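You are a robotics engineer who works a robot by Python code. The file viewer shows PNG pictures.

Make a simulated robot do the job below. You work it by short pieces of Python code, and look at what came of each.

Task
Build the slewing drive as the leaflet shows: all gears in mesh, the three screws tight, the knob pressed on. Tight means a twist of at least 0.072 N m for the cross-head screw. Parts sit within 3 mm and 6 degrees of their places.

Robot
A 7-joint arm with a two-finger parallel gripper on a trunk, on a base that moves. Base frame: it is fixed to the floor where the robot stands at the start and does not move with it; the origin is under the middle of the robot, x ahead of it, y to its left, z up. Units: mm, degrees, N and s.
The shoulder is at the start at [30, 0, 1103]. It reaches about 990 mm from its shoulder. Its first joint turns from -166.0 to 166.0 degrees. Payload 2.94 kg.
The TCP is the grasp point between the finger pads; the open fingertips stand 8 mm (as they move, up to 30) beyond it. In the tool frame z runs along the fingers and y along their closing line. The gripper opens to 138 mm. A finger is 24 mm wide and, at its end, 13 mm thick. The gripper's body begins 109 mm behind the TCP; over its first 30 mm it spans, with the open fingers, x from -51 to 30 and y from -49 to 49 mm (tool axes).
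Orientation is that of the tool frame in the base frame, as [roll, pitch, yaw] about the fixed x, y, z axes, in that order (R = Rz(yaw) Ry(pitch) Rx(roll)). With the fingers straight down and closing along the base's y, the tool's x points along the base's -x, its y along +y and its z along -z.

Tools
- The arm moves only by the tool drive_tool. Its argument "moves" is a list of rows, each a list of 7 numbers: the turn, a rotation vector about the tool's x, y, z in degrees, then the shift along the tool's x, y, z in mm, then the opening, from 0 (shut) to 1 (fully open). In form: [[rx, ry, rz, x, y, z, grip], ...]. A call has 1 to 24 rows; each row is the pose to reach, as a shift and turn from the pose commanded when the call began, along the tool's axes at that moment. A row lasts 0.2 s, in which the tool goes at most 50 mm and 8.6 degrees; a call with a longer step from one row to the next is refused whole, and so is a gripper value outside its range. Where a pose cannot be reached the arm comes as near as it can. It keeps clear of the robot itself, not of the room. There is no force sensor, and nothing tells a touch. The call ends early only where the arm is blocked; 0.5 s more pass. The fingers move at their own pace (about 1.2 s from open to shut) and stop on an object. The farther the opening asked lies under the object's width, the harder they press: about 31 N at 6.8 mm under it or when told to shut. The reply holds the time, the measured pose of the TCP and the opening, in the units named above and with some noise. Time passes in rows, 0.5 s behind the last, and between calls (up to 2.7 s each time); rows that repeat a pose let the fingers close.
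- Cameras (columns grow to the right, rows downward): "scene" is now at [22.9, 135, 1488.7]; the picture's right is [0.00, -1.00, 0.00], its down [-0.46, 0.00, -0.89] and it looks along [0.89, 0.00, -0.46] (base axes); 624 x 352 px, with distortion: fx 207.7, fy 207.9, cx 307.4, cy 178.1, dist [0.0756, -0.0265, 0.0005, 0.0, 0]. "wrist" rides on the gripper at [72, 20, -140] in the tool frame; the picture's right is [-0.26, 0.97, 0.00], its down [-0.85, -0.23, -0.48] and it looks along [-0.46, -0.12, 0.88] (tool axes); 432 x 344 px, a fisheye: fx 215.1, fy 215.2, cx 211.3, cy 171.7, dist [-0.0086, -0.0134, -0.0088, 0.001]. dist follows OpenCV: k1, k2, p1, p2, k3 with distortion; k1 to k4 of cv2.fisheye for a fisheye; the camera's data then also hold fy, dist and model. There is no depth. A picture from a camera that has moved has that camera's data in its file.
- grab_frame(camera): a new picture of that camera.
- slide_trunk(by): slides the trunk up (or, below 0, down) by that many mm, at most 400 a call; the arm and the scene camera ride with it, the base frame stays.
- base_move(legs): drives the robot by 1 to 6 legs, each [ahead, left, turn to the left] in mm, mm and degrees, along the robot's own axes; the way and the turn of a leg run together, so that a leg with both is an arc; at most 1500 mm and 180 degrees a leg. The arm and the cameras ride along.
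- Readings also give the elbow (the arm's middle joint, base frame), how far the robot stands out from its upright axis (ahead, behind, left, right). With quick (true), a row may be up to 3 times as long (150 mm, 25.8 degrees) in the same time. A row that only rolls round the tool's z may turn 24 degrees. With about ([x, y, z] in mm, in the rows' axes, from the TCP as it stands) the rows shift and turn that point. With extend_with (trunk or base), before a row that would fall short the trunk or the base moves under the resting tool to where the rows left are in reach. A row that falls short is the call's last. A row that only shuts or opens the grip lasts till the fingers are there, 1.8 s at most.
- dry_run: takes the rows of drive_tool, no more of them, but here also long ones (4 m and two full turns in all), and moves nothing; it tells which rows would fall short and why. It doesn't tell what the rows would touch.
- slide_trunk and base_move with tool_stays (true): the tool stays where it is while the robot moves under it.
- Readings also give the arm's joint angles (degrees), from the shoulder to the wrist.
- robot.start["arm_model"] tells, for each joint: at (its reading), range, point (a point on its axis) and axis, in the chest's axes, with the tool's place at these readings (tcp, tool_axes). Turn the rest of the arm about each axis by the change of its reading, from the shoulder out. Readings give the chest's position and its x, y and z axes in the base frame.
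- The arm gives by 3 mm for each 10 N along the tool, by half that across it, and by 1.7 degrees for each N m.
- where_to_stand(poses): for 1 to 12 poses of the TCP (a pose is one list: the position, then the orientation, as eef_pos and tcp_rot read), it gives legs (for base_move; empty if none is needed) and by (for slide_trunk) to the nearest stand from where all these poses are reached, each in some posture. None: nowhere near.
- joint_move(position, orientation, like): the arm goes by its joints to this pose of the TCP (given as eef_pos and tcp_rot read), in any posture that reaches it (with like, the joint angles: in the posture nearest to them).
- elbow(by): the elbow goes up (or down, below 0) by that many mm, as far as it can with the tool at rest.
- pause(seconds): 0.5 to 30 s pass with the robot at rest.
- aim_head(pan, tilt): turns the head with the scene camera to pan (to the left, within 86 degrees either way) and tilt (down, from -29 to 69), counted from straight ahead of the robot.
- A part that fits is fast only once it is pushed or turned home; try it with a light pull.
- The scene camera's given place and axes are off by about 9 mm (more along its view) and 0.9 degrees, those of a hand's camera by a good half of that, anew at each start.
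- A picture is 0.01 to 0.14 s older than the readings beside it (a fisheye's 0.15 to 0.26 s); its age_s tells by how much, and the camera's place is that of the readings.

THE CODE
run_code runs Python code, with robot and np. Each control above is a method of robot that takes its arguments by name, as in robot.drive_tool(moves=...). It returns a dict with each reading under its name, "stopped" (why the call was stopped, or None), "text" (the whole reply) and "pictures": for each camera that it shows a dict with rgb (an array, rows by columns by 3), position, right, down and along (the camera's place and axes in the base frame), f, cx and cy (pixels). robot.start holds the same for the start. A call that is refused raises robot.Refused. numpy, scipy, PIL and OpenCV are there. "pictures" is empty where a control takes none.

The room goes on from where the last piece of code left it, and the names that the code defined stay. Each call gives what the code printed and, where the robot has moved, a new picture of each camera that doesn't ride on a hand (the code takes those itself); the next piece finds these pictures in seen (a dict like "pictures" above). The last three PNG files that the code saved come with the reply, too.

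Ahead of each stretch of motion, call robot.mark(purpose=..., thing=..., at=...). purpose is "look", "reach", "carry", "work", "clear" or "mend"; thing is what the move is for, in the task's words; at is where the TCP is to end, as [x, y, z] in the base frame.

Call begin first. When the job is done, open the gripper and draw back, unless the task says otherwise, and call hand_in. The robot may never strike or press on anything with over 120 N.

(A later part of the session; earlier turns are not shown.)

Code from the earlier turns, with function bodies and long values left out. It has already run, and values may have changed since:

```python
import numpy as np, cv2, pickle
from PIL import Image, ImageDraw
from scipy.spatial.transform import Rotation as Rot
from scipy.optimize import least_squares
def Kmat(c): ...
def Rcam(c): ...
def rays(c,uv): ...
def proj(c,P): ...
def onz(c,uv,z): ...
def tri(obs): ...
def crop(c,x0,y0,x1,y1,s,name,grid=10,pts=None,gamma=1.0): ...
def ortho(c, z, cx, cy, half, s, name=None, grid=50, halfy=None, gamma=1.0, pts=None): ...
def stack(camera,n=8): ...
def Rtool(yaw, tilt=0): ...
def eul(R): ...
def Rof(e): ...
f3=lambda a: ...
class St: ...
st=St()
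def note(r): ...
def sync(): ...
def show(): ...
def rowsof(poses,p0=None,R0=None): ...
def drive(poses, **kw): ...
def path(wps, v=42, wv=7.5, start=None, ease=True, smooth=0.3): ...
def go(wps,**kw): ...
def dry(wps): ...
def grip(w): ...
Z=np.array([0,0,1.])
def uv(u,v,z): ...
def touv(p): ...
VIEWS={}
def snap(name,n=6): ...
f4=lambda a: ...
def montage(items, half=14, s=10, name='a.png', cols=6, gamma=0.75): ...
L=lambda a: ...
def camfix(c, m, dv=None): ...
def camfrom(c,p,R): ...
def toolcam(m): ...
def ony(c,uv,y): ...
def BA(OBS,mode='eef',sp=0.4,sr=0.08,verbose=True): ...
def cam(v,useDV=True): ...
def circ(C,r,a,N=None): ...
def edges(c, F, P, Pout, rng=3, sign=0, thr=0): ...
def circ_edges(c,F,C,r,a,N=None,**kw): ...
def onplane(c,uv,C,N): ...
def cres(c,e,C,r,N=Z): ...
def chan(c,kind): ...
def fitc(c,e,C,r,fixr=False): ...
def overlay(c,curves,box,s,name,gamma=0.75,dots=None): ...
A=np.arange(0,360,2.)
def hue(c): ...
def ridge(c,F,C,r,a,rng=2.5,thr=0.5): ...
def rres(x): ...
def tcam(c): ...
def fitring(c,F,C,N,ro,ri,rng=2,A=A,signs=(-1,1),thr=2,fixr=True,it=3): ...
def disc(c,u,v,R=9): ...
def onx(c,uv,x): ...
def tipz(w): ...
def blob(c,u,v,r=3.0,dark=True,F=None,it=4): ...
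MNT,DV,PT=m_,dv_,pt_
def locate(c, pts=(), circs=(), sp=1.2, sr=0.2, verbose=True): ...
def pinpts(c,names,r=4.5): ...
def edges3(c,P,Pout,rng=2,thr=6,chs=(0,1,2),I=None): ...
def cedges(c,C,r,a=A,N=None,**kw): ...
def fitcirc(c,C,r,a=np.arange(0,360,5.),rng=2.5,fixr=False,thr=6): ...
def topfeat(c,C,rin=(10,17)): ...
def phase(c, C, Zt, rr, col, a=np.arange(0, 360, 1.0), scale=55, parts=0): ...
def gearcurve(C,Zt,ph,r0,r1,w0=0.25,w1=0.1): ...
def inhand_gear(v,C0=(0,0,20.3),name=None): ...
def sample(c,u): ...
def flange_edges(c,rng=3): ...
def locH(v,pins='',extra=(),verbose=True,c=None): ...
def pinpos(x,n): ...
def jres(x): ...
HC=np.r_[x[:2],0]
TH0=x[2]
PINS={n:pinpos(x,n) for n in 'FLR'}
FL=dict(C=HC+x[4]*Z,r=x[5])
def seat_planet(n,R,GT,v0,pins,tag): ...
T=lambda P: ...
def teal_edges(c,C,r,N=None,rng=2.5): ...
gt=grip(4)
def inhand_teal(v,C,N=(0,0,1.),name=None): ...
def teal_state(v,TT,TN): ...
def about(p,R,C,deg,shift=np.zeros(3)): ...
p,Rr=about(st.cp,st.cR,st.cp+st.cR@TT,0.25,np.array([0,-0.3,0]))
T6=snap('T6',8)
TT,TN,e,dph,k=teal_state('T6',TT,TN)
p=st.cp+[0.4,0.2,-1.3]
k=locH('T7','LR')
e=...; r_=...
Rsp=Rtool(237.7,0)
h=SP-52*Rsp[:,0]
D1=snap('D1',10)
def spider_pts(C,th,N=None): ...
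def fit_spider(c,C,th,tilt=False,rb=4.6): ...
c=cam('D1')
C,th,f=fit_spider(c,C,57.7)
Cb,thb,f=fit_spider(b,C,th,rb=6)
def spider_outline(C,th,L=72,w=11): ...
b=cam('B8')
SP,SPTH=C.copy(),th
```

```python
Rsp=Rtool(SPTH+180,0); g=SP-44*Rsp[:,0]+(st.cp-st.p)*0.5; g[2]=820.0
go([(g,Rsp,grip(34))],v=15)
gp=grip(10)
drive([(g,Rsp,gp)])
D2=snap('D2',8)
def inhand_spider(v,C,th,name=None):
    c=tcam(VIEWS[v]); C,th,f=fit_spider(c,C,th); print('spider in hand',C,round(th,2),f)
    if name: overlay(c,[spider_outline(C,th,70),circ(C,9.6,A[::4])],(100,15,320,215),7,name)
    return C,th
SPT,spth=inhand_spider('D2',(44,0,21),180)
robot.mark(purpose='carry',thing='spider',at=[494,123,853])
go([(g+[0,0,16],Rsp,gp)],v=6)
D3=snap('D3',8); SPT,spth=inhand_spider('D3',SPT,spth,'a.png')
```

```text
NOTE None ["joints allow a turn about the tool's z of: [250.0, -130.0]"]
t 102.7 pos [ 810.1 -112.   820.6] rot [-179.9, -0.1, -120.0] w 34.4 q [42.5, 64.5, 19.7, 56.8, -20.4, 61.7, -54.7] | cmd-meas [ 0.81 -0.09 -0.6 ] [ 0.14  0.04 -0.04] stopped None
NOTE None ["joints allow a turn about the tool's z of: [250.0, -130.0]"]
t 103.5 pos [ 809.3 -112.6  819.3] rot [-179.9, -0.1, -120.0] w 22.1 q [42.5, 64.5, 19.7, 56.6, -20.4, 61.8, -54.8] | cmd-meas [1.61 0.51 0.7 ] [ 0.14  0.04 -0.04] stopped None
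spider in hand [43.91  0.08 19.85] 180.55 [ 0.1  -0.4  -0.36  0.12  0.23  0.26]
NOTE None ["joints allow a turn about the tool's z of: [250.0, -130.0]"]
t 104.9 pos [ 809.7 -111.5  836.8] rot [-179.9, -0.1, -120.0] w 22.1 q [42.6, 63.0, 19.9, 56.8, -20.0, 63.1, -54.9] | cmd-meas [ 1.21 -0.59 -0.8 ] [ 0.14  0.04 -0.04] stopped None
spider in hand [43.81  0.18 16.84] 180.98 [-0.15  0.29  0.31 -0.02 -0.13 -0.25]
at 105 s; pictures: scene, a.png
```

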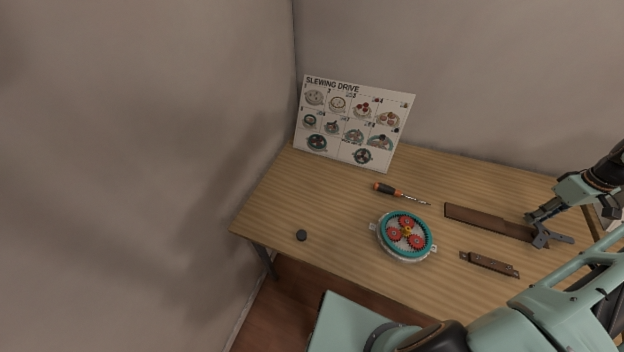

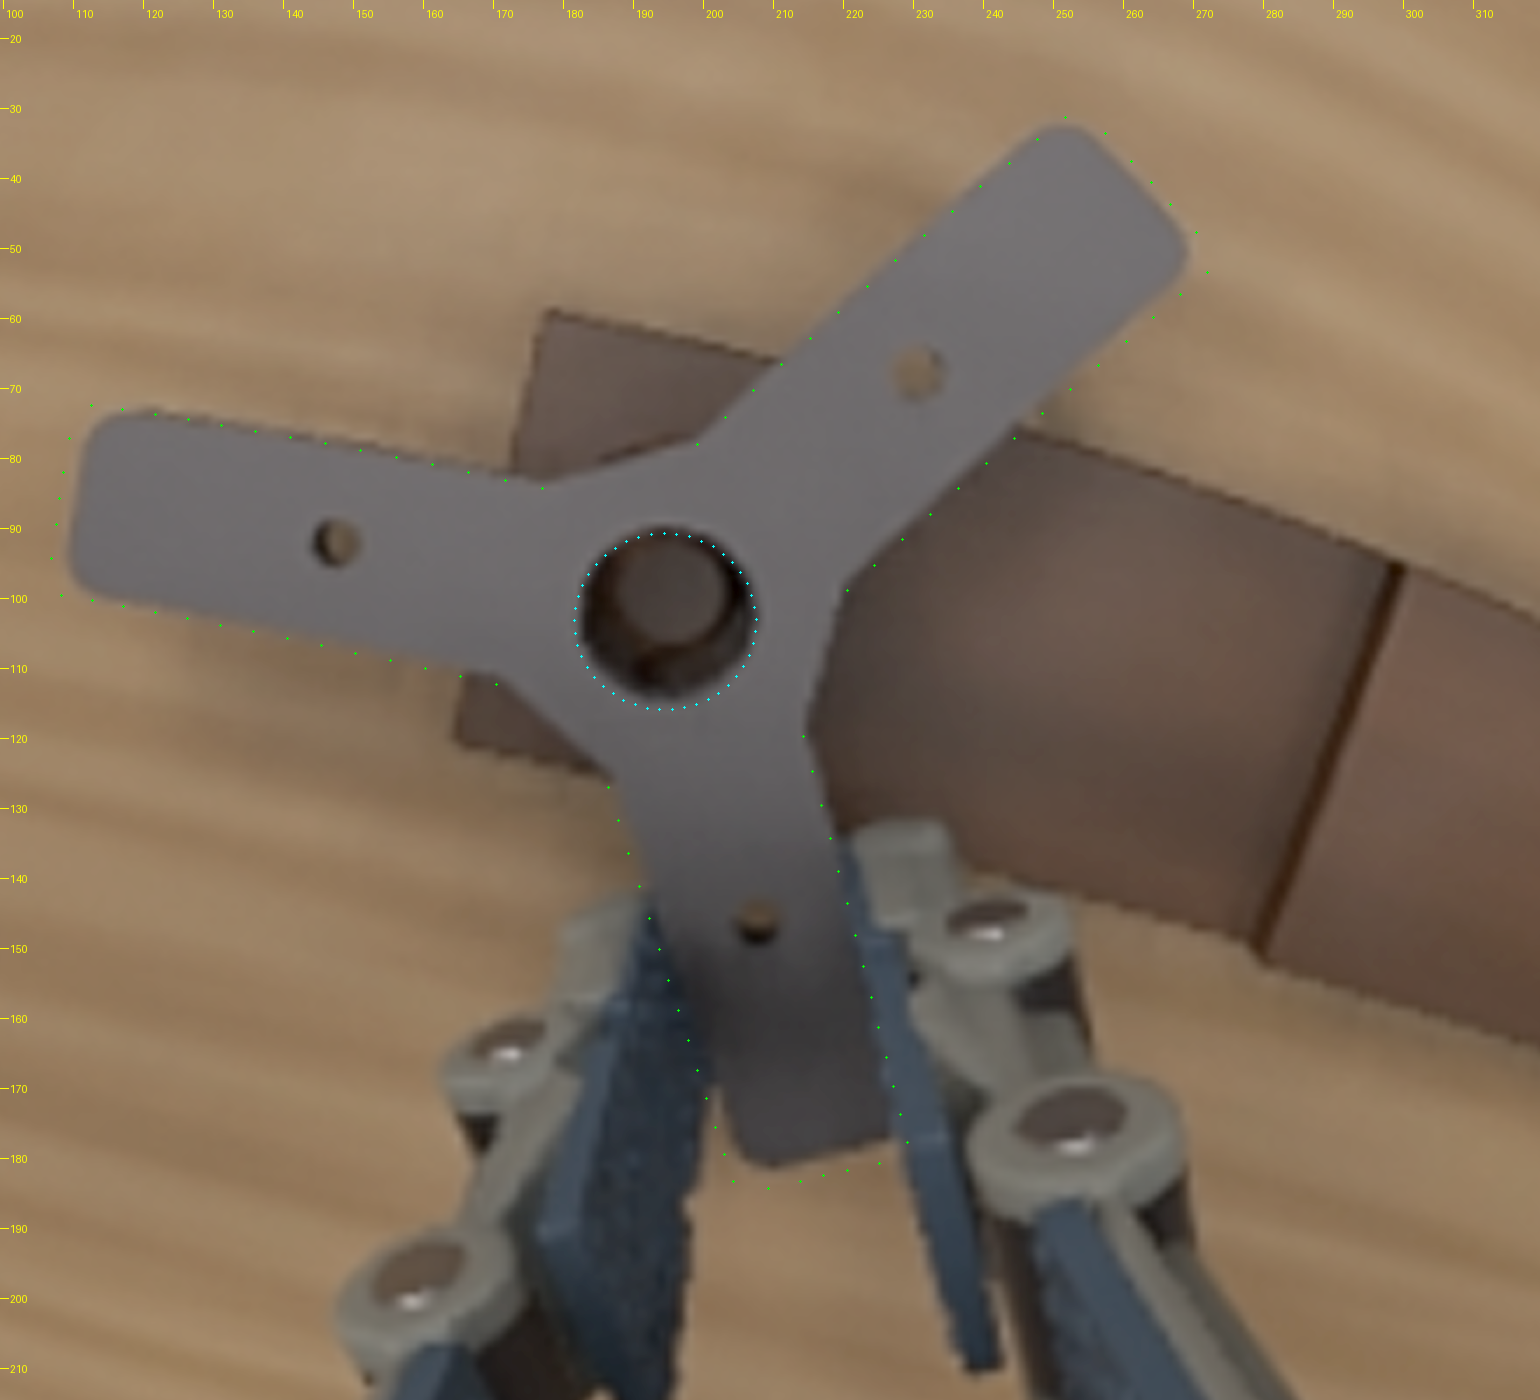

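```python
def spider_segs(L=69.7,w=11):
    segs=[]
    for a in (0,120,240):
        e=np.array([np.cos(np.radians(a)),np.sin(np.radians(a)),0]); n=np.array([-e[1],e[0],0])
        for s_ in(-1,1): segs.append((np.array([e*r_+n*s_*w for r_ in np.arange(22,63,1.5)]),n*s_))
        segs.append((np.array([e*L+n*s_ for s_ in np.arange(-5,5.1,1.)]),e))
    return segs
def fit_spider2(c,C,th,tilt=(0,0),st_=0.5,verbose=True,rng0=2.5,fixz=None):
    x=np.r_[C,tilt,th,0.]
    def Rm(x): return (Rot.from_rotvec(np.radians([x[3],x[4],0]))*Rot.from_euler('z',x[5],degrees=True)).as_matrix()
    for it in range(4):
        R=Rm(x); obs=[]
        for P,n in spider_segs():
            Pw=P@R.T+x[:3]; nw=R@n; e=edges3(c,Pw,Pw+nw,rng=rng0 if it==0 else 1.2,thr=4)
            if len(e)==0: continue
            Q=onplane(c,e,x[:3],R[:,2]); dv=c['position']-Q; ok=(dv@nw)/np.abs(dv@R[:,2])<0.03
            ci=sample(c,proj(c,Q-2*nw)); ok&=(np.abs(ci[:,0]-ci[:,2])<14)&(ci[:,0]>45)
            if ok.any(): obs.append((e[ok],P[0]@n,n))
        eh=cedges(c,x[:3],9.6,np.arange(0,360,6.),R[:,2],rng=rng0 if it==0 else 1.2,thr=5)
        def res(x):
            R=Rm(x); out=[x[3:5]/st_,[x[6]/0.3]]
            for e,d,n in obs: out.append((((onplane(c,e,x[:3],R[:,2])-x[:3])@(R@n))-d-x[6])/0.4)
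            if len(eh): out.append((np.linalg.norm(onplane(c,eh,x[:3],R[:,2])-x[:3],axis=1)-9.6)/0.4)
            if fixz is not None: out.append([(x[2]-fixz)/0.05])
            return np.concatenate(out)
        S=least_squares(res,x,loss='cauchy',f_scale=0.8); x=S.x
    if verbose: print('spider',x[:3],'tilt',x[3:5],'th',round(x[5],2),'grow',round(x[6],2),'n',sum(len(o[0]) for o in obs),len(eh),'med',round(np.median(np.abs(S.fun))*.4,2))
    return x[:3],x[5],x[3:5]
fit_spider2(cam('D1'),SP,SPTH,st_=2)
fit_spider2(tcam(D2),(44,0,20.5),180,st_=2)
SPT,spth,sptl=fit_spider2(tcam(D3),(44,0,20.5),180,st_=2)
```

```text
spider [ 788.04 -150.29  799.43] tilt [ 0.19 -0.12] th 60.03 grow -0.03 n 145 60 med 0.09
spider [44.02  0.22 20.19] tilt [-0.2  -0.17] th 180.37 grow 0.01 n 120 60 med 0.08
spider [44.05  0.26 20.35] tilt [ 0.03 -0.33] th 180.39 grow 0.05 n 119 60 med 0.08
at 105 s; pictures: none, as the robot has not moved
```

```python
Rd=Rtool(TH0+spth,0); h=HC-Rd@SPT; h[2]=874; h[:2]+=[0.8,0.5]; print(h)
go([(g+[-14,10,60],Rsp,gp),(h+[16,-12,18],Rd,gp),(h,Rd,gp)],v=32)
D4=snap('D4',10); SPT,spth,sptl=fit_spider2(tcam(D4),SPT,spth,st_=2)
k=locH('D4','')
overlay(k,[circ(FL['C'],FL['r'],A),circ(HC+843.5*Z,8.5,A[::4])]+[circ(P,6.3,A[::5]) for P in PINS.values()],(100,10,310,200),7.5,'a.png',gamma=0.85)
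print(k['tp']+k['tR']@SPT-HC)
```

```text
[494.9  123.59 874.  ]
NOTE None ["joints allow a turn about the tool's z of: [230.0, -230.0]"]
t 108.4 pos [492.2 124.5 873. ] rot [-179.8, 0.0, -149.5] w 22.1 q [15.5, 23.5, 17.5, 125.1, -13.1, 33.1, 10.2] | cmd-meas [ 2.7  -0.91  1.  ] [ 0.17  0.1  -0.05] stopped None
spider [44.01  0.11 19.84] tilt [-0.7  -0.02] th 180.32 grow -0.03 n 109 55 med 0.1
  loc: tool [491.92 123.34 869.48] vs reading [-0.28 -1.16 -3.52] rot [ 0.03  0.2  -0.02] pt res [] circ [(106, 0.31)]
[ -2.09   0.07 849.76]
at 108 s; pictures: scene, a.png
```

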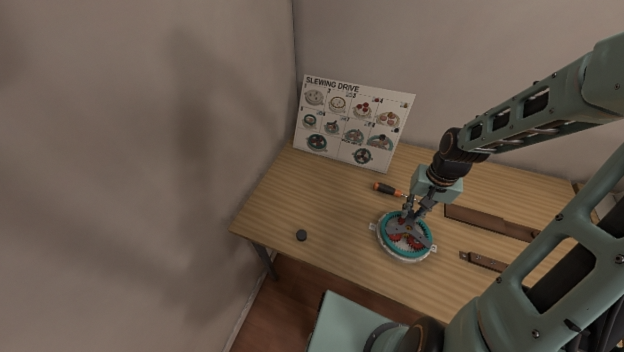

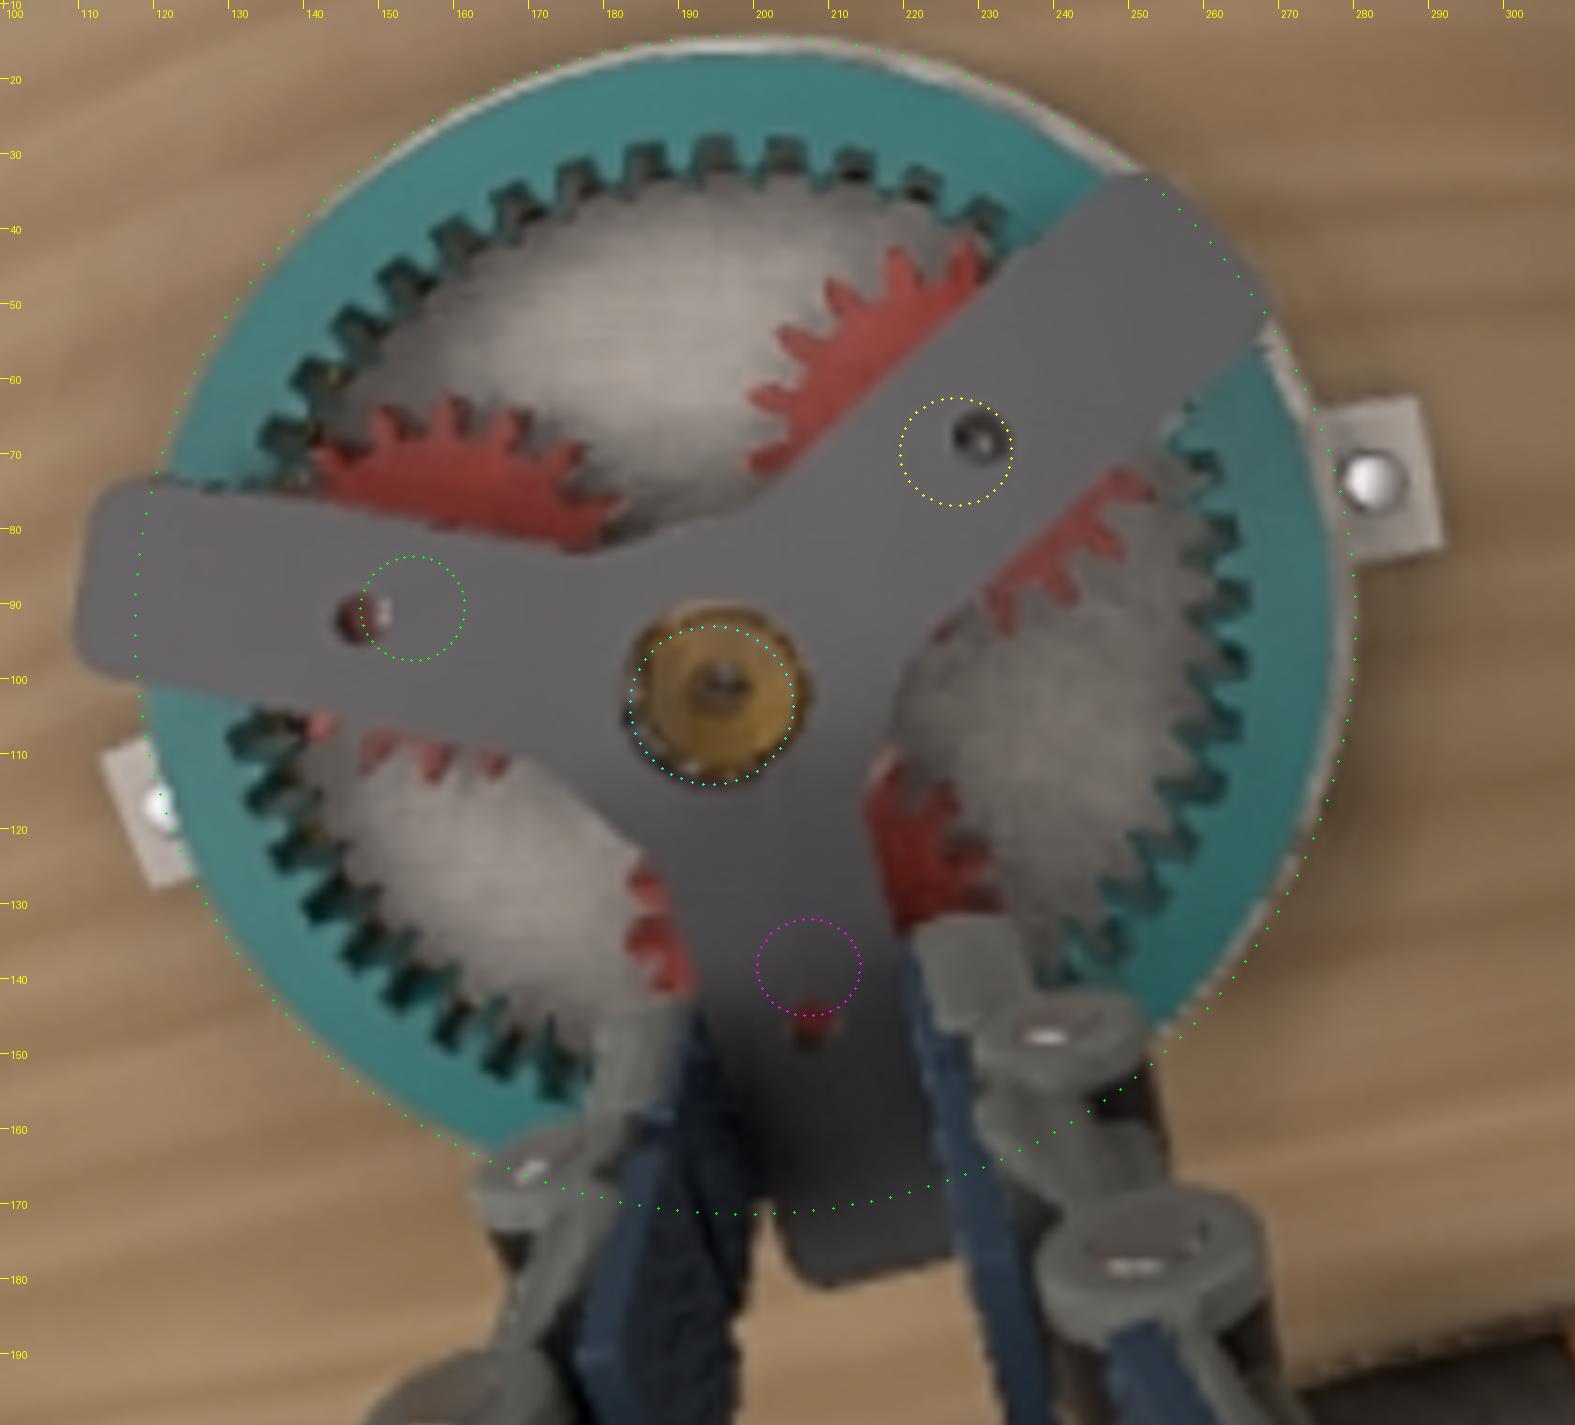

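```python
KK={}
for v,pn in {'B13':'FLR','B14':'FLR','B15':'FLR','B16':'FL','G3':'R','G4':'LR','G5':'LR','G8':'LR','G9b':'LR','G12':'','G13':'','U4':'R','U7':'R','T4':'FLR','T5':'FLR','T6':'FLR','T7':'LR','H1':'F'}.items():
    KK[v]=locH(v,pn,verbose=False)
E0=np.array([np.cos(np.radians(TH0+90)),np.sin(np.radians(TH0+90)),0]); E1=np.array([np.cos(np.radians(TH0)),np.sin(np.radians(TH0)),0])
def strip(k,s_,name):
    return ortho(k,785,*(HC+s_*93*E0)[:2],20,7,None,grid=0,gamma=0.9)
out=Image.new('RGB',(280*6,280*3))
for i,(v,s_) in enumerate([('B13',1),('B15',1),('B16',1),('G3',1),('G8',1),('G9b',1),('U4',1),('U7',1),('H1',1),('G12',-1),('G13',-1),('T4',-1),('T5',-1),('T7',-1),('G8',-1),('H1',-1),('U4',-1),('G5',1)]):
    o=strip(KK[v],s_,None); D=ImageDraw.Draw(o); D.text((2,2),v,fill=(255,255,0)); D.line([135,140,145,140],fill=(0,255,0)); D.line([140,135,140,145],fill=(0,255,0)); out.paste(o,((i%6)*280,(i//6)*280))
out.save('a.png')
```

```text
at 108 s; pictures: a.png
```

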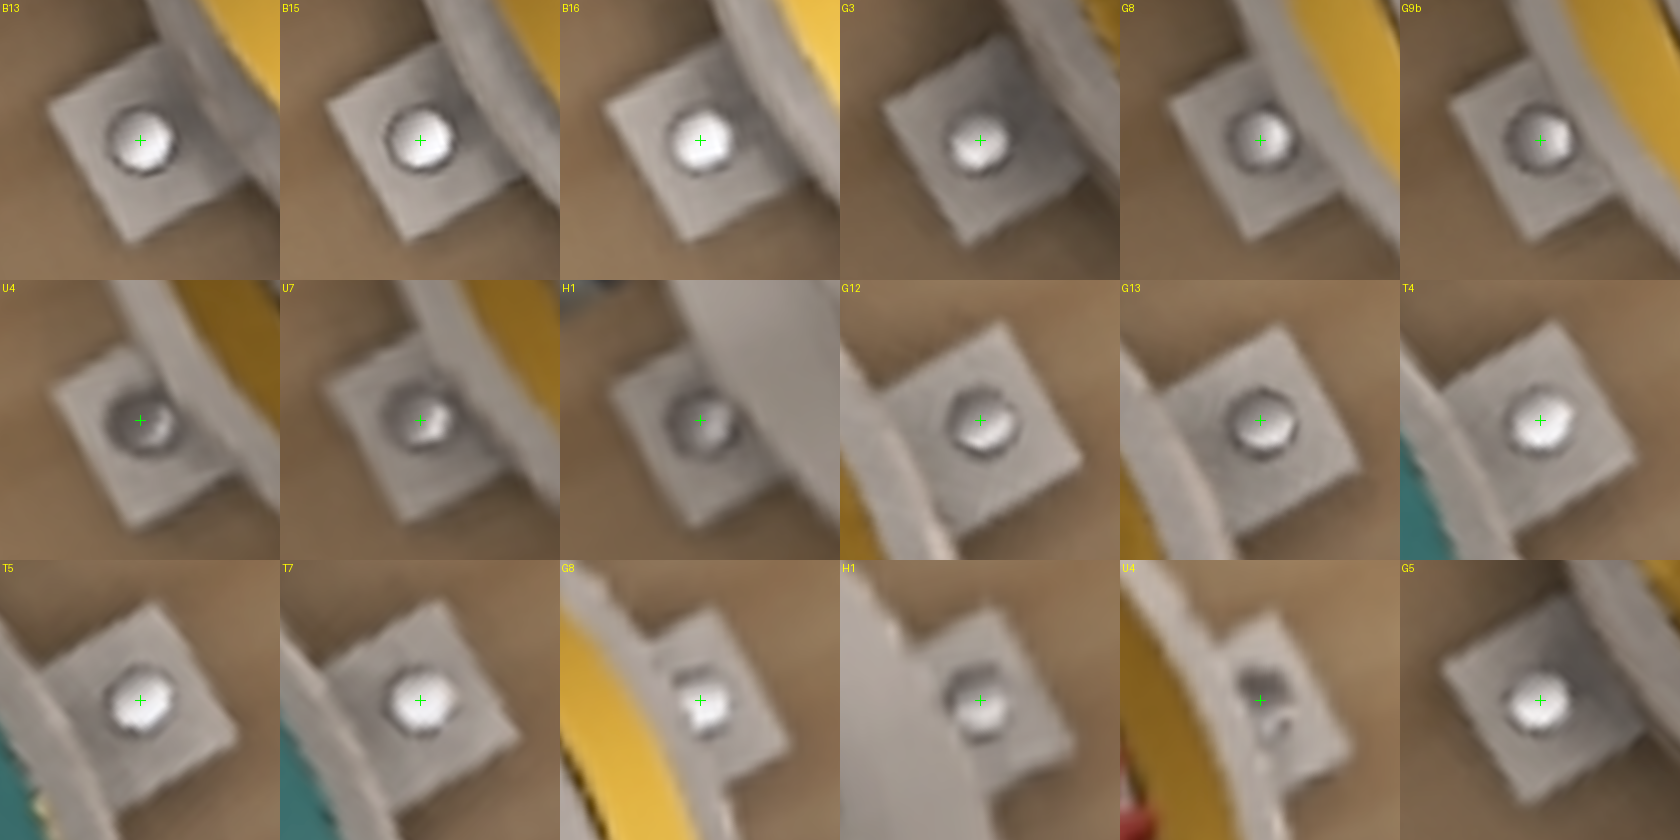

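```python
EAR=dict(d=102.,w=11.5,z=784.3,t=3.)
def ear_segs():
    out=[]
    for s_ in(1,-1):
        e=s_*E0; out.append((np.array([HC+e*EAR['d']+E1*t for t in np.arange(-9,9.1,1.)]),e,'d'))
        for t in(1,-1): out.append((np.array([HC+e*r_+E1*t*EAR['w'] for r_ in np.arange(86,100,1.)]),E1*t,'w'))
    return out
def ear_edges(k,rng=2):
    out=[]; F=chan(k,'blue')
    for P,n,key in ear_segs():
        P=P+Z*EAR['z']; e,ok,g_=edges(k,F,P,P+n,rng=rng,sign=-1,thr=4); e=e[ok]
        if not len(e): continue
        Q=onz(k,e,EAR['z']); ci=sample(k,proj(k,Q-2.0*n)); co=sample(k,proj(k,Q+2.5*n))
        ok=(ci[:,2]/ci[:,0]>0.78)&(ci[:,0]>60)&(ci[:,0]>ci[:,1])&(co[:,2]/(co[:,0]+1)<0.72)&(co[:,0]>45)
        # hidden behind the flange?
        Qf=onz(k,e,803); ok&=np.linalg.norm((Qf-HC)[:,:2],axis=1)>85
        Qf=onz(k,e,821); ok&=np.linalg.norm((Qf-HC)[:,:2],axis=1)>78
        if ok.sum()>=4: out.append((e[ok],n,key))
    return out
def ear_res(k,ee,E=None):
    E=E or EAR; out=[]
    for e,n,key in ee:
        d=[(onz(k,e,z)-HC)@n-E[key] for z in(E['z'],E['z']-E['t'])]
        out.append(np.minimum(*d)/np.sqrt(max(1,len(e)/3)))
    return np.concatenate(out) if out else np.zeros(0)
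EE={v:ear_edges(k) for v,k in KK.items()}
S=least_squares(lambda x:np.concatenate([ear_res(KK[v],ee,dict(d=x[0],w=x[1],z=x[2],t=x[3])) for v,ee in EE.items()]),[102,11.5,784.3,2.],loss='cauchy',f_scale=0.15); print(S.x)
EAR=dict(zip('dwzt',S.x))
for v,ee in EE.items(): print(v,[round(float(np.mean(ear_res(KK[v],[q]))*np.sqrt(max(1,len(q[0])/3))),2) for q in ee])
k=KK['T7']; C=HC+821*Z
for it in range(3):
    e=teal_edges(k,C,74.5); S=least_squares(lambda x:cres(k,e,x,74.5),C,loss='cauchy',f_scale=.3); C=S.x
TEAL=dict(C=C.copy(),r=74.5); print('teal',C-HC)
def locE(v,teal=True,pts=(),verbose=True,c=None,flange=False):
    c=c or cam(v,False); k=c
    for it in range(3):
        ee=ear_edges(k,3.5 if it==0 else 1.5); te=teal_edges(k,TEAL['C'],74.5,rng=3.5 if it==0 else 1.5) if teal else np.zeros((0,2))
        fe=flange_edges(k,1.5) if (flange and it) else np.zeros((0,2))
        def res(x):
            k=camfix(c,np.zeros(6),x); out=[x/np.array([1.2]*3+[.18]*3),ear_res(k,ee)/0.18]
            if len(te): out.append(cres(k,te,TEAL['C'],74.5)/(0.2*np.sqrt(max(1,len(te)/12))))
            if len(fe): out.append(cres(k,fe,FL['C'],FL['r'])/(0.25*np.sqrt(max(1,len(fe)/12))))
            for P,u,s_ in pts: out.append((proj(k,P)[0]-u)/s_)
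            return np.concatenate(out)
        S=least_squares(res,np.zeros(6),loss='soft_l1',f_scale=1.5); k=camfix(c,np.zeros(6),S.x)
    tc=toolcam(MNT); R=Rcam(k)@Rcam(tc).T; p=k['position']-R@tc['position']; k['tp']=p; k['tR']=R
    if verbose: print('  locE: tool',p,'vs reading',p-c['p'],'rot',S.x[3:],'ears',[round(float(np.mean(ear_res(k,[q]))*np.sqrt(max(1,len(q[0])/3))),2) for q in ee],'teal',len(te),round(float(np.median(np.abs(cres(k,te,TEAL['C'],74.5)))),2) if len(te) else '')
    return k
for teal in(False,True):
    k=locE('D4',teal); x=k['tR'][:,0]; print('spider centre',k['tp']+k['tR']@SPT-HC,'arm',np.degrees(np.arctan2(x[1],x[0]))%360-spth)
for zt in(841,843.5): print('hub',fitcirc(k,HC+zt*Z,3.6,a=np.arange(0,360,12.),rng=1.5)[0]-HC)
for v in('T4','T5','T7'):
    kk=KK[v]; u=blob(kk,*proj(kk,HC+843*Z)[0],6); print(v,[(onz(kk,[u],z)[0]-HC).round(1).tolist() for z in(841,843,845)])
kk=KK['U7']; u=blob(kk,*proj(kk,HC+843*Z)[0],6); print(tri([(kk,u),(KK['T7'],blob(KK['T7'],*proj(KK['T7'],HC+843*Z)[0],6))])[0]-HC)
```

```text
[102.81  11.69 782.42   1.2 ]
B13 [-0.18, -0.07, -0.14]
B14 [-0.29, -0.09, -0.05]
B15 [-0.22, 0.11, -0.36]
B16 [-0.22, -0.05, -0.02]
G3 [-0.04, 0.22, 0.09]
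G4 [-0.07, 0.16, -0.09]
G5 [-0.06, 0.24, -0.22]
G8 [0.13, 0.18, -0.16, -0.02, 0.36]
G9b [0.1, 0.03, -0.01, -0.23]
G12 [0.26, -0.22, 0.23]
G13 [0.16, -0.25, 0.15]
U4 [0.17, -0.08, -0.12, -0.27, -0.1]
U7 [0.26, 0.46, -0.59, 0.05, 0.51]
T4 [0.02, -0.06, 0.04]
T5 [0.01, -0.03, -0.0]
T6 [0.06, 0.0, -0.18]
T7 [0.1, -0.04, 0.11]
H1 [0.51, -0.25, 0.31, -0.02, 0.29, -0.1]
teal [ -0.79  -0.52 820.78]
  locE: tool [492.86 123.04 873.78] vs reading [ 0.66 -1.46  0.78] rot [-0.14 -0.08  0.02] ears [-0.0, 0.02, 0.03, -0.01, 0.0] teal 0 
spider centre [ -1.04  -0.31 853.95] arm 30.194476435681537
  locE: tool [492.24 124.68 873.35] vs reading [0.04 0.18 0.35] rot [-0.86 -0.28 -0.09] ears [0.07, -0.06, -0.04, -0.11] teal 163 0.1
spider centre [ -1.63   1.15 853.66] arm 30.08747157280206
hub [ -0.14   1.07 841.  ]
hub [ -0.64   1.16 843.5 ]
T4 [[0.3, 0.7, 841.0], [0.4, -0.4, 843.0], [0.5, -1.4, 845.0]]
T5 [[0.3, 0.8, 841.0], [0.4, -0.3, 843.0], [0.5, -1.4, 845.0]]
T7 [[0.3, 0.8, 841.0], [0.4, -0.1, 843.0], [0.5, -1.0, 845.0]]
[  0.48  -0.65 844.3 ]
at 108 s; pictures: none, as the robot has not moved
```

```python
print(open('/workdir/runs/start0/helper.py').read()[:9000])
c=snap('D5',8)
k=locE('D5',teal=False)
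Cs=k['tp']+k['tR']@np.array([44.0,0.15,20.15]); print(Cs-np.r_[HC[:2],0], HC)
crop(k,100,60,400,344,3,'d5.png')
```

```text
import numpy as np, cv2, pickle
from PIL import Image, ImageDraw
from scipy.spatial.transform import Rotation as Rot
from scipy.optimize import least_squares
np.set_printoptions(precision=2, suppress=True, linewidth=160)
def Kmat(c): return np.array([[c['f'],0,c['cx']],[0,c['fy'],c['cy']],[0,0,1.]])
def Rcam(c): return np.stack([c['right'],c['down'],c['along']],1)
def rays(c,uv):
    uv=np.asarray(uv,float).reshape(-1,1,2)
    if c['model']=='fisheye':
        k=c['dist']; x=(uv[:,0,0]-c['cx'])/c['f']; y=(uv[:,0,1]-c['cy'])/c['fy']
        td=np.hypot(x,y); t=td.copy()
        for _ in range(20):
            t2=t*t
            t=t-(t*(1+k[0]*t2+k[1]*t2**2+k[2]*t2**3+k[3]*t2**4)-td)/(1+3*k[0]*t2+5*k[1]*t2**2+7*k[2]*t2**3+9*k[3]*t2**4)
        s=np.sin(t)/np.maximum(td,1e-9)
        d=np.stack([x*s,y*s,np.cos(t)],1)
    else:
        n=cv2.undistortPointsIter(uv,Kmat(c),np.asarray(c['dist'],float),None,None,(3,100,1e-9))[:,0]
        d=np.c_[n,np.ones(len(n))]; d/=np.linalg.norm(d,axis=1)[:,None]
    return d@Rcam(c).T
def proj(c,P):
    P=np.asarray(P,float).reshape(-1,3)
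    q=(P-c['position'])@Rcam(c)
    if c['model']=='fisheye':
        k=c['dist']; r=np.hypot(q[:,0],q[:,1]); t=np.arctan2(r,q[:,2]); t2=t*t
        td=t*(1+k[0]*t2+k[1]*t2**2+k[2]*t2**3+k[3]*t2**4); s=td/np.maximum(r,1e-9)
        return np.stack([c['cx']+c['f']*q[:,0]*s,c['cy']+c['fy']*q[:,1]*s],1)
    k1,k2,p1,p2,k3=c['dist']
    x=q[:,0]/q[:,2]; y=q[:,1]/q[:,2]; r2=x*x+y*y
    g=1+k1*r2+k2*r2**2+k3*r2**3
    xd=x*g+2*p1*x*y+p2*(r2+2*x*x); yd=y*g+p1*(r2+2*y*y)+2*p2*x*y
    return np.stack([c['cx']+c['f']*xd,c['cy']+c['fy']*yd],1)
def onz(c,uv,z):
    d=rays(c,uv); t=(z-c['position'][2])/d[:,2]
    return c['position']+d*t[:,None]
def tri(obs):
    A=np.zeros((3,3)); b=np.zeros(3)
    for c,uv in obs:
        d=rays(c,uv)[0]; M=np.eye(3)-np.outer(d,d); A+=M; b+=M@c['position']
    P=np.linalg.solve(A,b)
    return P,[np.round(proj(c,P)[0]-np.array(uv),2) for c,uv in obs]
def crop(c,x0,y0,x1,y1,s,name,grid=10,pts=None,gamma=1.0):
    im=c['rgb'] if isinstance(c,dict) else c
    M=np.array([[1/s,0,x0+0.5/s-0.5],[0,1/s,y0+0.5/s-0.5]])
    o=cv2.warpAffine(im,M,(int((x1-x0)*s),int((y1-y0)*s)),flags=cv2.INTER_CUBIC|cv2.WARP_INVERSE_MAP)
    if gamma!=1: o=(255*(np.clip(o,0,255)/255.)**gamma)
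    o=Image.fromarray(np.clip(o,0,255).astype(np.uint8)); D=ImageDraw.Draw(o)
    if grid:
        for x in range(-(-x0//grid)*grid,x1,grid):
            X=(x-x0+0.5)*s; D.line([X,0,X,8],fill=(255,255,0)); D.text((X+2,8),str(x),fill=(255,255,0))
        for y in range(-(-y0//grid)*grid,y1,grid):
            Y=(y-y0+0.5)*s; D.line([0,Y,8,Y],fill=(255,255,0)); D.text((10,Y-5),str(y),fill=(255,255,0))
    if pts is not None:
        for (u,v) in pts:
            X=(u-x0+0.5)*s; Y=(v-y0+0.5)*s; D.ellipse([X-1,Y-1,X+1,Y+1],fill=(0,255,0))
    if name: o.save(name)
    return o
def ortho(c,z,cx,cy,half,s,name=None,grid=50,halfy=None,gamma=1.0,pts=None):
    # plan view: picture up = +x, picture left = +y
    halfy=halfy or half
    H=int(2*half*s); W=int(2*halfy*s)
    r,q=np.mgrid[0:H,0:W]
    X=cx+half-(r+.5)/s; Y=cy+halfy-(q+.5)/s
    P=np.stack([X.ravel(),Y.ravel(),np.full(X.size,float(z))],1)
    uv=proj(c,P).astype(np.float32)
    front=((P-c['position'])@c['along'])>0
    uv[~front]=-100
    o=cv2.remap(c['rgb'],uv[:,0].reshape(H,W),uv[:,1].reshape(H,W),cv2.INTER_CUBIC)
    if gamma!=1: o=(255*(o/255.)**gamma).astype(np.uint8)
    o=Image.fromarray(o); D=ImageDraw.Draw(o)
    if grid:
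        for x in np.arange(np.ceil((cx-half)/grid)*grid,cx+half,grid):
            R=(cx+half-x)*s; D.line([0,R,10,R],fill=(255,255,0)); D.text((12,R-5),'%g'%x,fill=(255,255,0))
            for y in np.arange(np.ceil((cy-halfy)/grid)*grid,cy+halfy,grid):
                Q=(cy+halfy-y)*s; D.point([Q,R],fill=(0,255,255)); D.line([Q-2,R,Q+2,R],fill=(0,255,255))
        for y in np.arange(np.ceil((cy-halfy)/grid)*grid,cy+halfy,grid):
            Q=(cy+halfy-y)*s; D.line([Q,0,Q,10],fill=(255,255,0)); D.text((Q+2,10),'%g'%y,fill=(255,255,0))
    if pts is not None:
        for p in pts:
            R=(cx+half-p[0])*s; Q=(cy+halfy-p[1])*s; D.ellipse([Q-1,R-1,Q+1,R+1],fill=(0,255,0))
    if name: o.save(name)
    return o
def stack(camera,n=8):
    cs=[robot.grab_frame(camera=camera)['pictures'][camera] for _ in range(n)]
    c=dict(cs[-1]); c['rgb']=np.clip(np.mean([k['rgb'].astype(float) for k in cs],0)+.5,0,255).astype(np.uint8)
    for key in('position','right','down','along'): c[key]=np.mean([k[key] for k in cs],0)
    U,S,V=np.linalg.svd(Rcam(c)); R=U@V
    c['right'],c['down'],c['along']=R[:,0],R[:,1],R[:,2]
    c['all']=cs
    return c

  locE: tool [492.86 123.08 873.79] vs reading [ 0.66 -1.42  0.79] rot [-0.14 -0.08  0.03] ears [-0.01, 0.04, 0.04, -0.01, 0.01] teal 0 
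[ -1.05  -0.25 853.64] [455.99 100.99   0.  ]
at 108 s; pictures: d5.png
```

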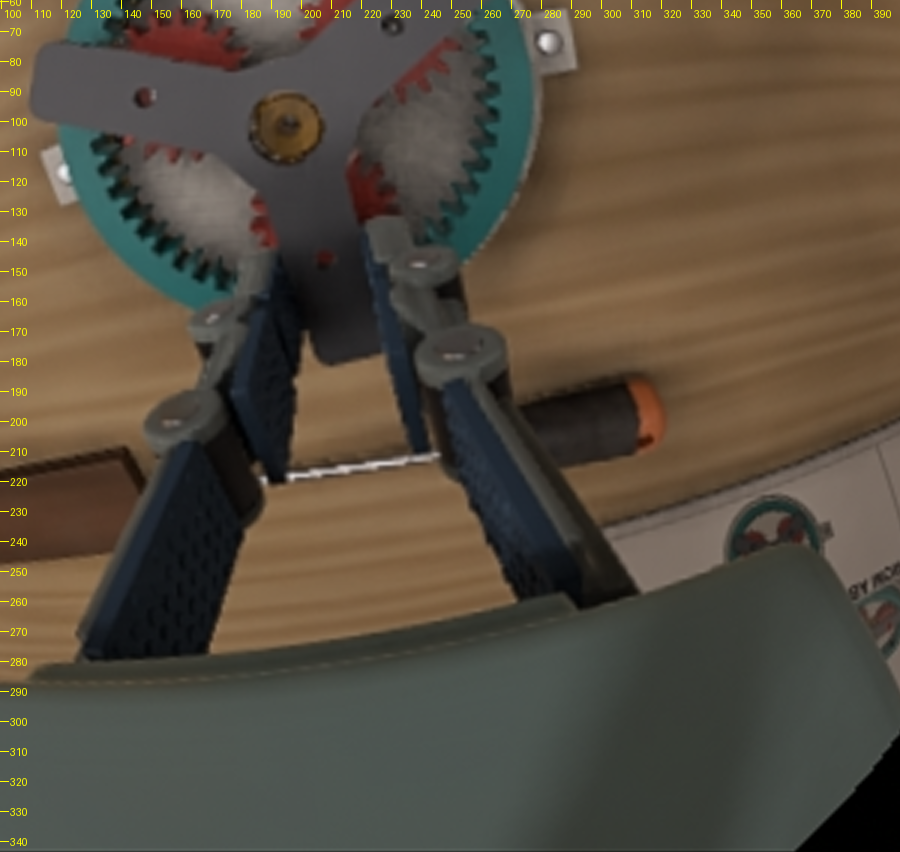

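```python
import inspect
Csp,thsp,tl=fit_spider2(k,Cs,30.1)
print(Csp-HC)
hub=np.r_[HC[0]+0.4,HC[1]-0.4,843.5]
im=crop(k,172,78,218,124,18,'d5a.png',grid=10,gamma=0.7)
crop(k,172,78,218,124,18,'d5b.png',grid=10,gamma=0.7,pts=np.r_[proj(k,circ(Csp,9.6,np.arange(0,360,10.))),proj(k,circ(hub,9,np.arange(0,360,5.))),proj(k,hub)])
crop(k,90,0,300,190,4.5,'d5c.png',grid=20,gamma=0.7)
```

```text
spider [454.96 100.72 853.8 ] tilt [0.18 0.06] th 30.2 grow -0.03 n 107 55 med 0.1
[ -1.04  -0.27 853.8 ]
at 108 s; pictures: d5a.png, d5b.png, d5c.png
```

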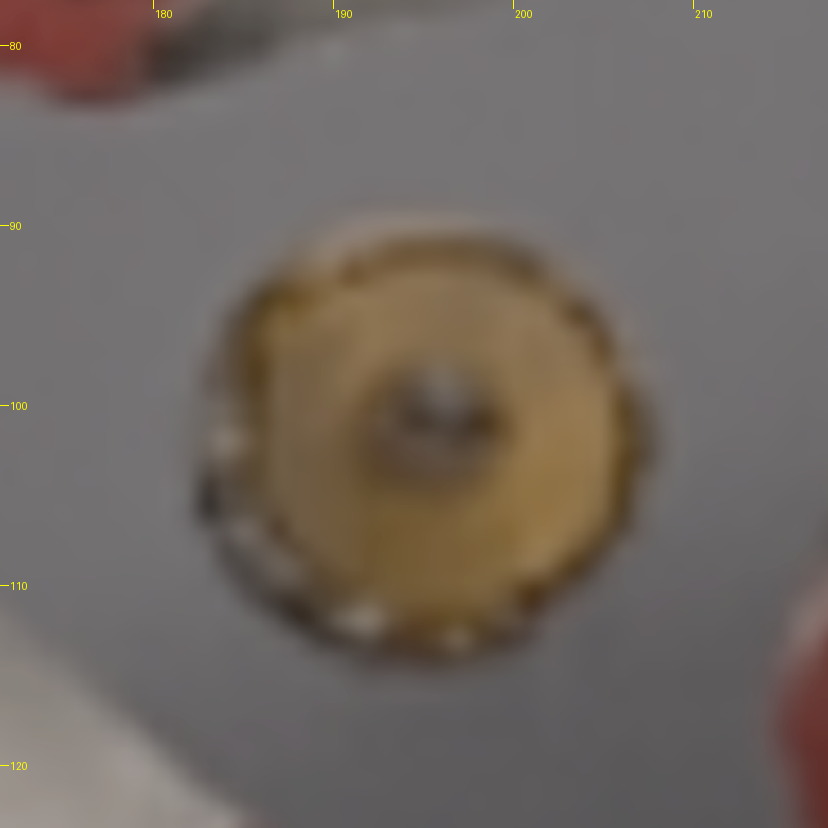

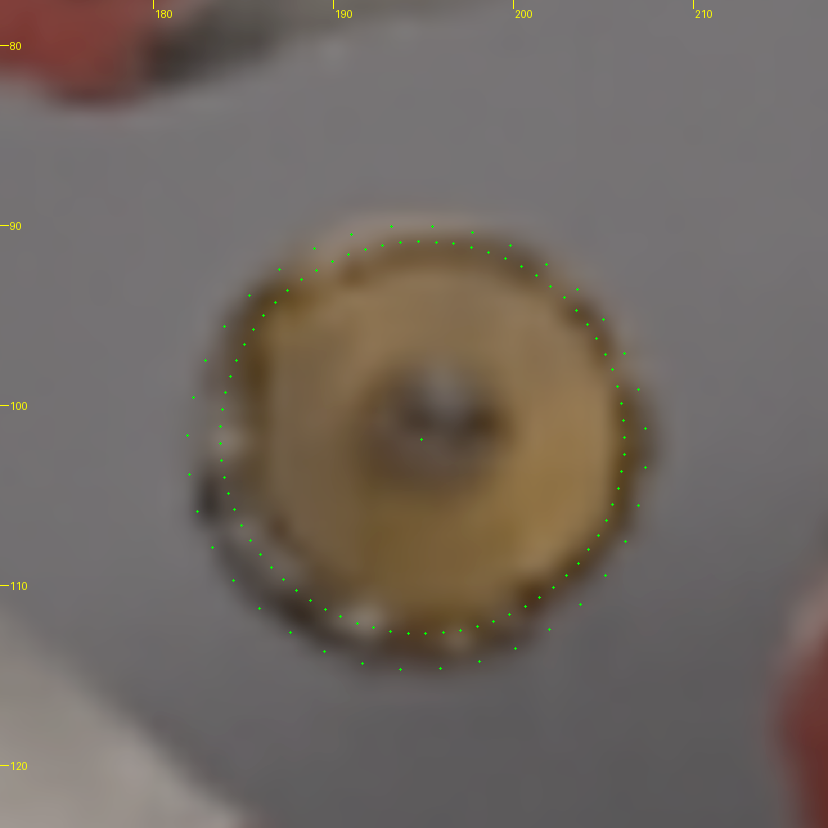

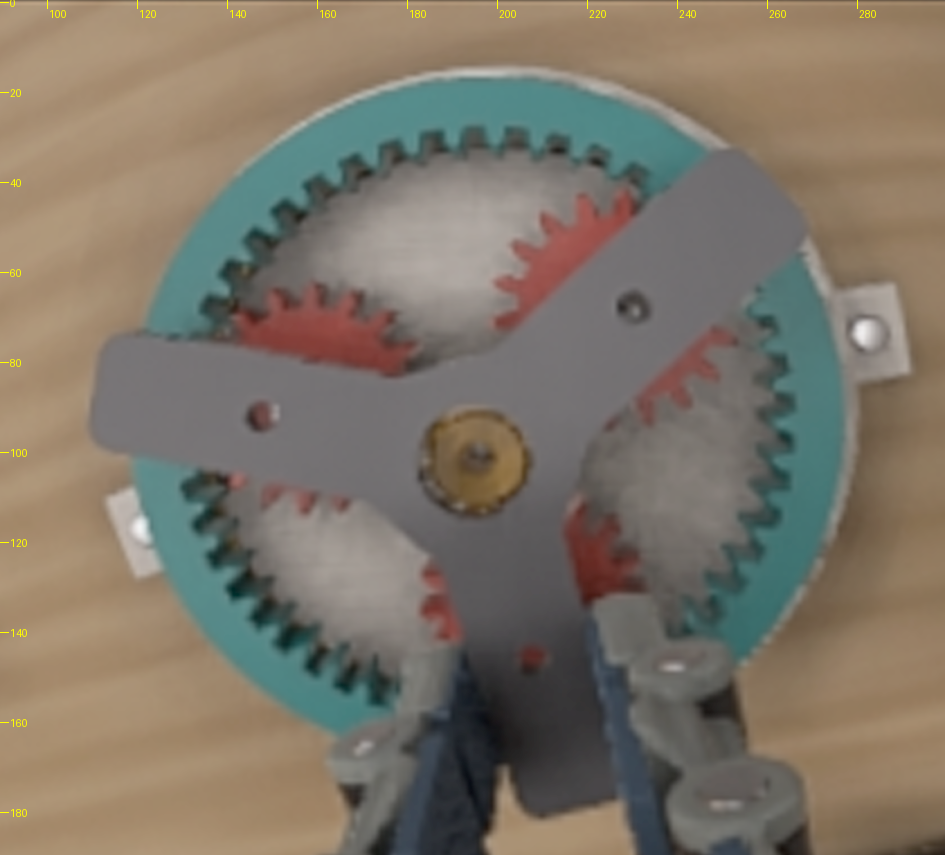

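```python
for z in (843.5,):
    print(onz(k,[(195.7,101.8),(195.5,101.4)],z)-HC)
# colour-based centre of the hub
I=k['rgb'].astype(float); m=(I[...,0]-I[...,2])
sub=m[85:120,178:214]; mask=sub>22
from scipy import ndimage as ndi
mask=ndi.binary_fill_holes(mask); ys,xs=np.nonzero(mask); print(xs.mean()+178,ys.mean()+85,np.sqrt(mask.sum()/np.pi))
print(onz(k,[(xs.mean()+178,ys.mean()+85)],843.5)-HC)
print(PINS)
print(k['position'])
```

```text
[[  0.17   0.18 843.5 ]
 [ -0.11  -0.06 843.5 ]]
195.7018779342723 101.33568075117371 11.64474179680661
[[ -0.2    0.09 843.5 ]]
{'F': array([488.45, 119.78, 824.12]), 'L': array([423.5 , 119.71, 824.12]), 'R': array([456.03,  63.49, 824.12])}
[ 424.11  104.69 1014.93]
at 108 s; pictures: none, as the robot has not moved
```

```python
robot.mark(purpose='carry',thing='spider',at=[496.0,124.0,853.2])
p1=st.cp+np.array([1.15,0.4,0])
Rd2=Rtool(210.35,0)
drive([(p1+[0,0,-1.5],Rd2,gp),(p1+[0,0,-4],Rd2,gp),(p1+[0,0,-7],Rd2,gp),(p1+[0,0,-10.5],Rd2,gp),(p1+[0,0,-14.5],Rd2,gp),(p1+[0,0,-18],Rd2,gp),(p1+[0,0,-20.5],Rd2,gp)])
print(st.r['chest axes'][2])
c=snap('D6',8); k=locE('D6',teal=False)
Cs=k['tp']+k['tR']@np.array([44.0,0.15,20.15])
Csp,thsp,tl=fit_spider2(k,Cs,30.1); print(Csp-HC)
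crop(k,90,0,300,190,4.5,'d6c.png',grid=20,gamma=0.7)
```

```text
NOTE None ["joints allow a turn about the tool's z of: [230.0, -230.0]"]
t 110.0 pos [496.6 124.5 853.8] rot [-179.9, 0.0, -149.5] w 22.1 q [14.5, 26.4, 16.2, 124.8, -14.5, 30.4, 11.2] | cmd-meas [-0.55 -0.51 -0.3 ] [ 0.09  0.05 -0.15] stopped None
[-0.0001, -0.0001, 1.0]
  locE: tool [495.31 123.46 855.78] vs reading [-1.29 -1.04  1.98] rot [-0.11  0.06  0.04] ears [-0.02, 0.02, 0.02, -0.02] teal 0 
spider [457.13 101.19 838.09] tilt [1.4 2.5] th 30.55 grow -0.27 n 120 37 med 0.13
[  1.14   0.2  838.09]
at 110 s; pictures: scene, d6c.png
```

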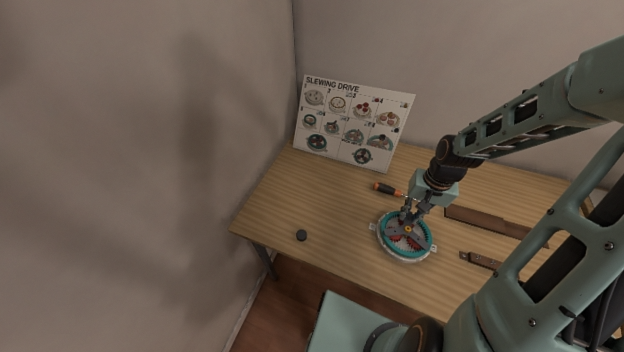

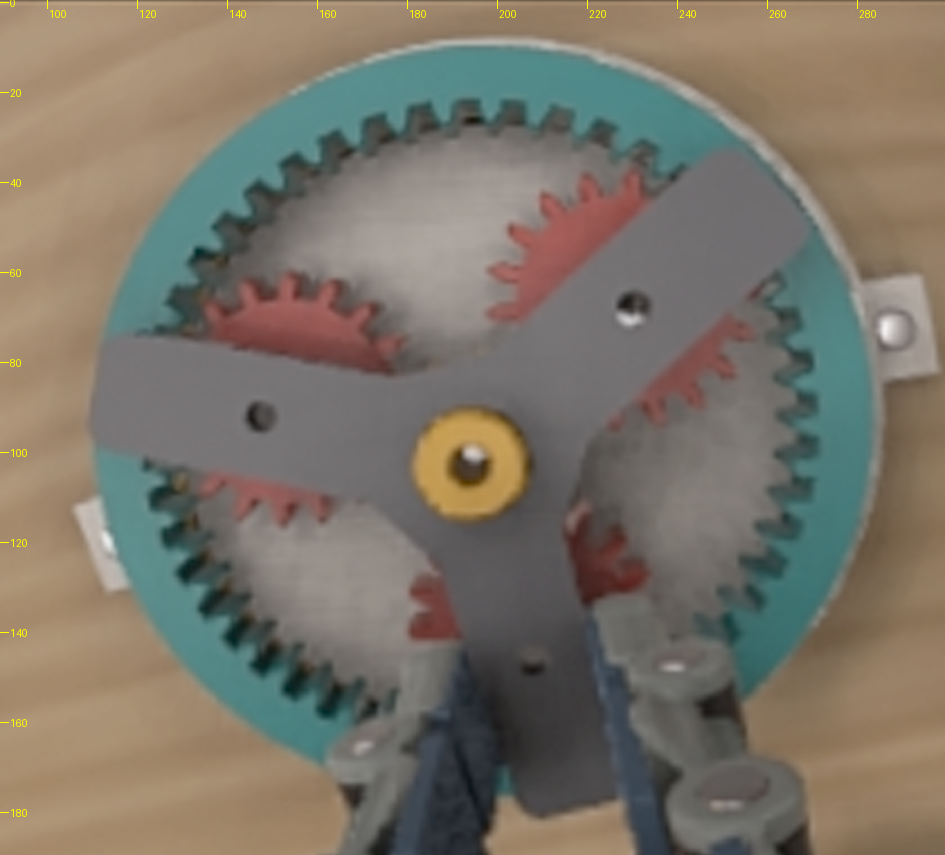

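```python
k5=locE('D5',teal=False,verbose=False); C5,th5,_=fit_spider2(k5,k5['tp']+k5['tR']@np.array([44.0,0.15,20.15]),30.1,verbose=False)
SPT=k5['tR'].T@(C5-k5['tp']); spth=eul(k5['tR'])[2]%360-th5; print(SPT,spth)
for teal in (False,True):
    k=locE('D6',teal=teal); Cs=k['tp']+k['tR']@SPT; th=eul(k['tR'])[2]%360-spth; print(Cs-HC,th)
k=locE('D6',teal=False,flange=True);Cs=k['tp']+k['tR']@SPT; th=eul(k['tR'])[2]%360-spth; print(Cs-HC,th)
ims=[]
for P in spider_pts(Cs,th):
    u=proj(k,P)[0]; x0,y0=int(u[0])-8,int(u[1])-8
    pin=min(PINS.values(),key=lambda q:np.linalg.norm(q-P))
    ims.append(overlay(k,[circ(P,2.65,np.arange(0,360,15.)),circ(pin,2.0,np.arange(0,360,15.))],(x0,y0,x0+17,y0+17),22,None))
W=Image.new('RGB',(ims[0].width*3,ims[0].height))
for i,m in enumerate(ims): W.paste(m,(i*m.width,0))
W.save('d6h.png')
```

```text
[44.    0.12 19.99] 180.32329515868724
  locE: tool [495.31 123.46 855.78] vs reading [-1.29 -1.04  1.98] rot [-0.11  0.06  0.04] ears [-0.02, 0.02, 0.02, -0.02] teal 0 
[  1.35   0.15 835.88] 30.21415661786409
  locE: tool [494.65 125.07 855.11] vs reading [-1.95  0.57  1.31] rot [-0.99 -0.12 -0.15] ears [-0.01, -0.11, -0.07, -0.2] teal 171 0.1
[  0.68   1.58 835.43] 30.01973126349006
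  locE: tool [495.11 123.8  855.67] vs reading [-1.49 -0.7   1.87] rot [-0.25 -0.05  0.03] ears [-0.03, 0.01, 0.01, -0.1] teal 0 
[  1.19   0.44 835.75] 30.202560425526485
at 110 s; pictures: d6h.png
```

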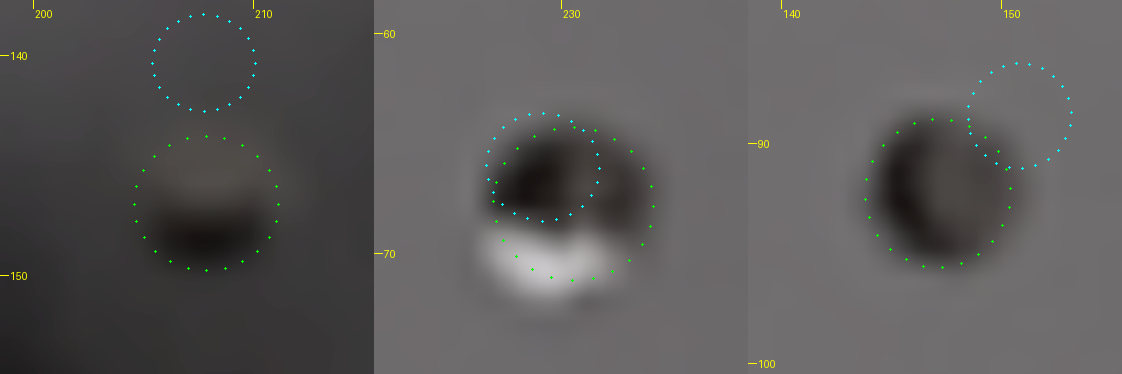

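```python
p2=st.cp+np.array([-0.9,-0.25,-1.3])
Rd3=Rtool(210.25,0)
drive([(p2,Rd3,gp),(p2,Rd3,gp)])
print(st.r['chest axes'][2])
c=snap('D7',8); k=locE('D7',teal=False,flange=True); Cs=k['tp']+k['tR']@SPT; th=eul(k['tR'])[2]%360-spth; print(Cs-HC,th)
ims=[]
for P in spider_pts(Cs,th):
    u=proj(k,P)[0]; x0,y0=int(u[0])-8,int(u[1])-8
    pin=min(PINS.values(),key=lambda q:np.linalg.norm(q-P))
    ims.append(overlay(k,[circ(P,2.65,np.arange(0,360,15.)),circ(pin,2.0,np.arange(0,360,15.))],(x0,y0,x0+17,y0+17),22,None))
W=Image.new('RGB',(ims[0].width*3,ims[0].height))
for i,m in enumerate(ims): W.paste(m,(i*m.width,0))
W.save('d7h.png')
overlay(k,[circ(np.r_[HC[:2],843.5],9,np.arange(0,360,10.))],(160,70,260,160),9,'d7c.png')
```

```text
NOTE None ["joints allow a turn about the tool's z of: [230.0, -230.0]"]
t 110.5 pos [496.2 124.5 853.7] rot [-179.9, 0.2, -149.5] w 22.1 q [14.5, 26.3, 16.1, 125.1, -14.5, 29.9, 11.3] | cmd-meas [-1.05 -0.76 -1.5 ] [-0.01  0.22 -0.25] stopped None
[-0.0002, -0.0002, 1.0]
  locE: tool [494.75 124.03 853.88] vs reading [-1.45 -0.47  0.18] rot [-0.22 -0.06  0.02] ears [0.01, 0.01, 0.0, -0.08] teal 0 
[  0.88   0.73 833.78] 30.193530999236344
at 111 s; pictures: scene, d7h.png, d7c.png
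```

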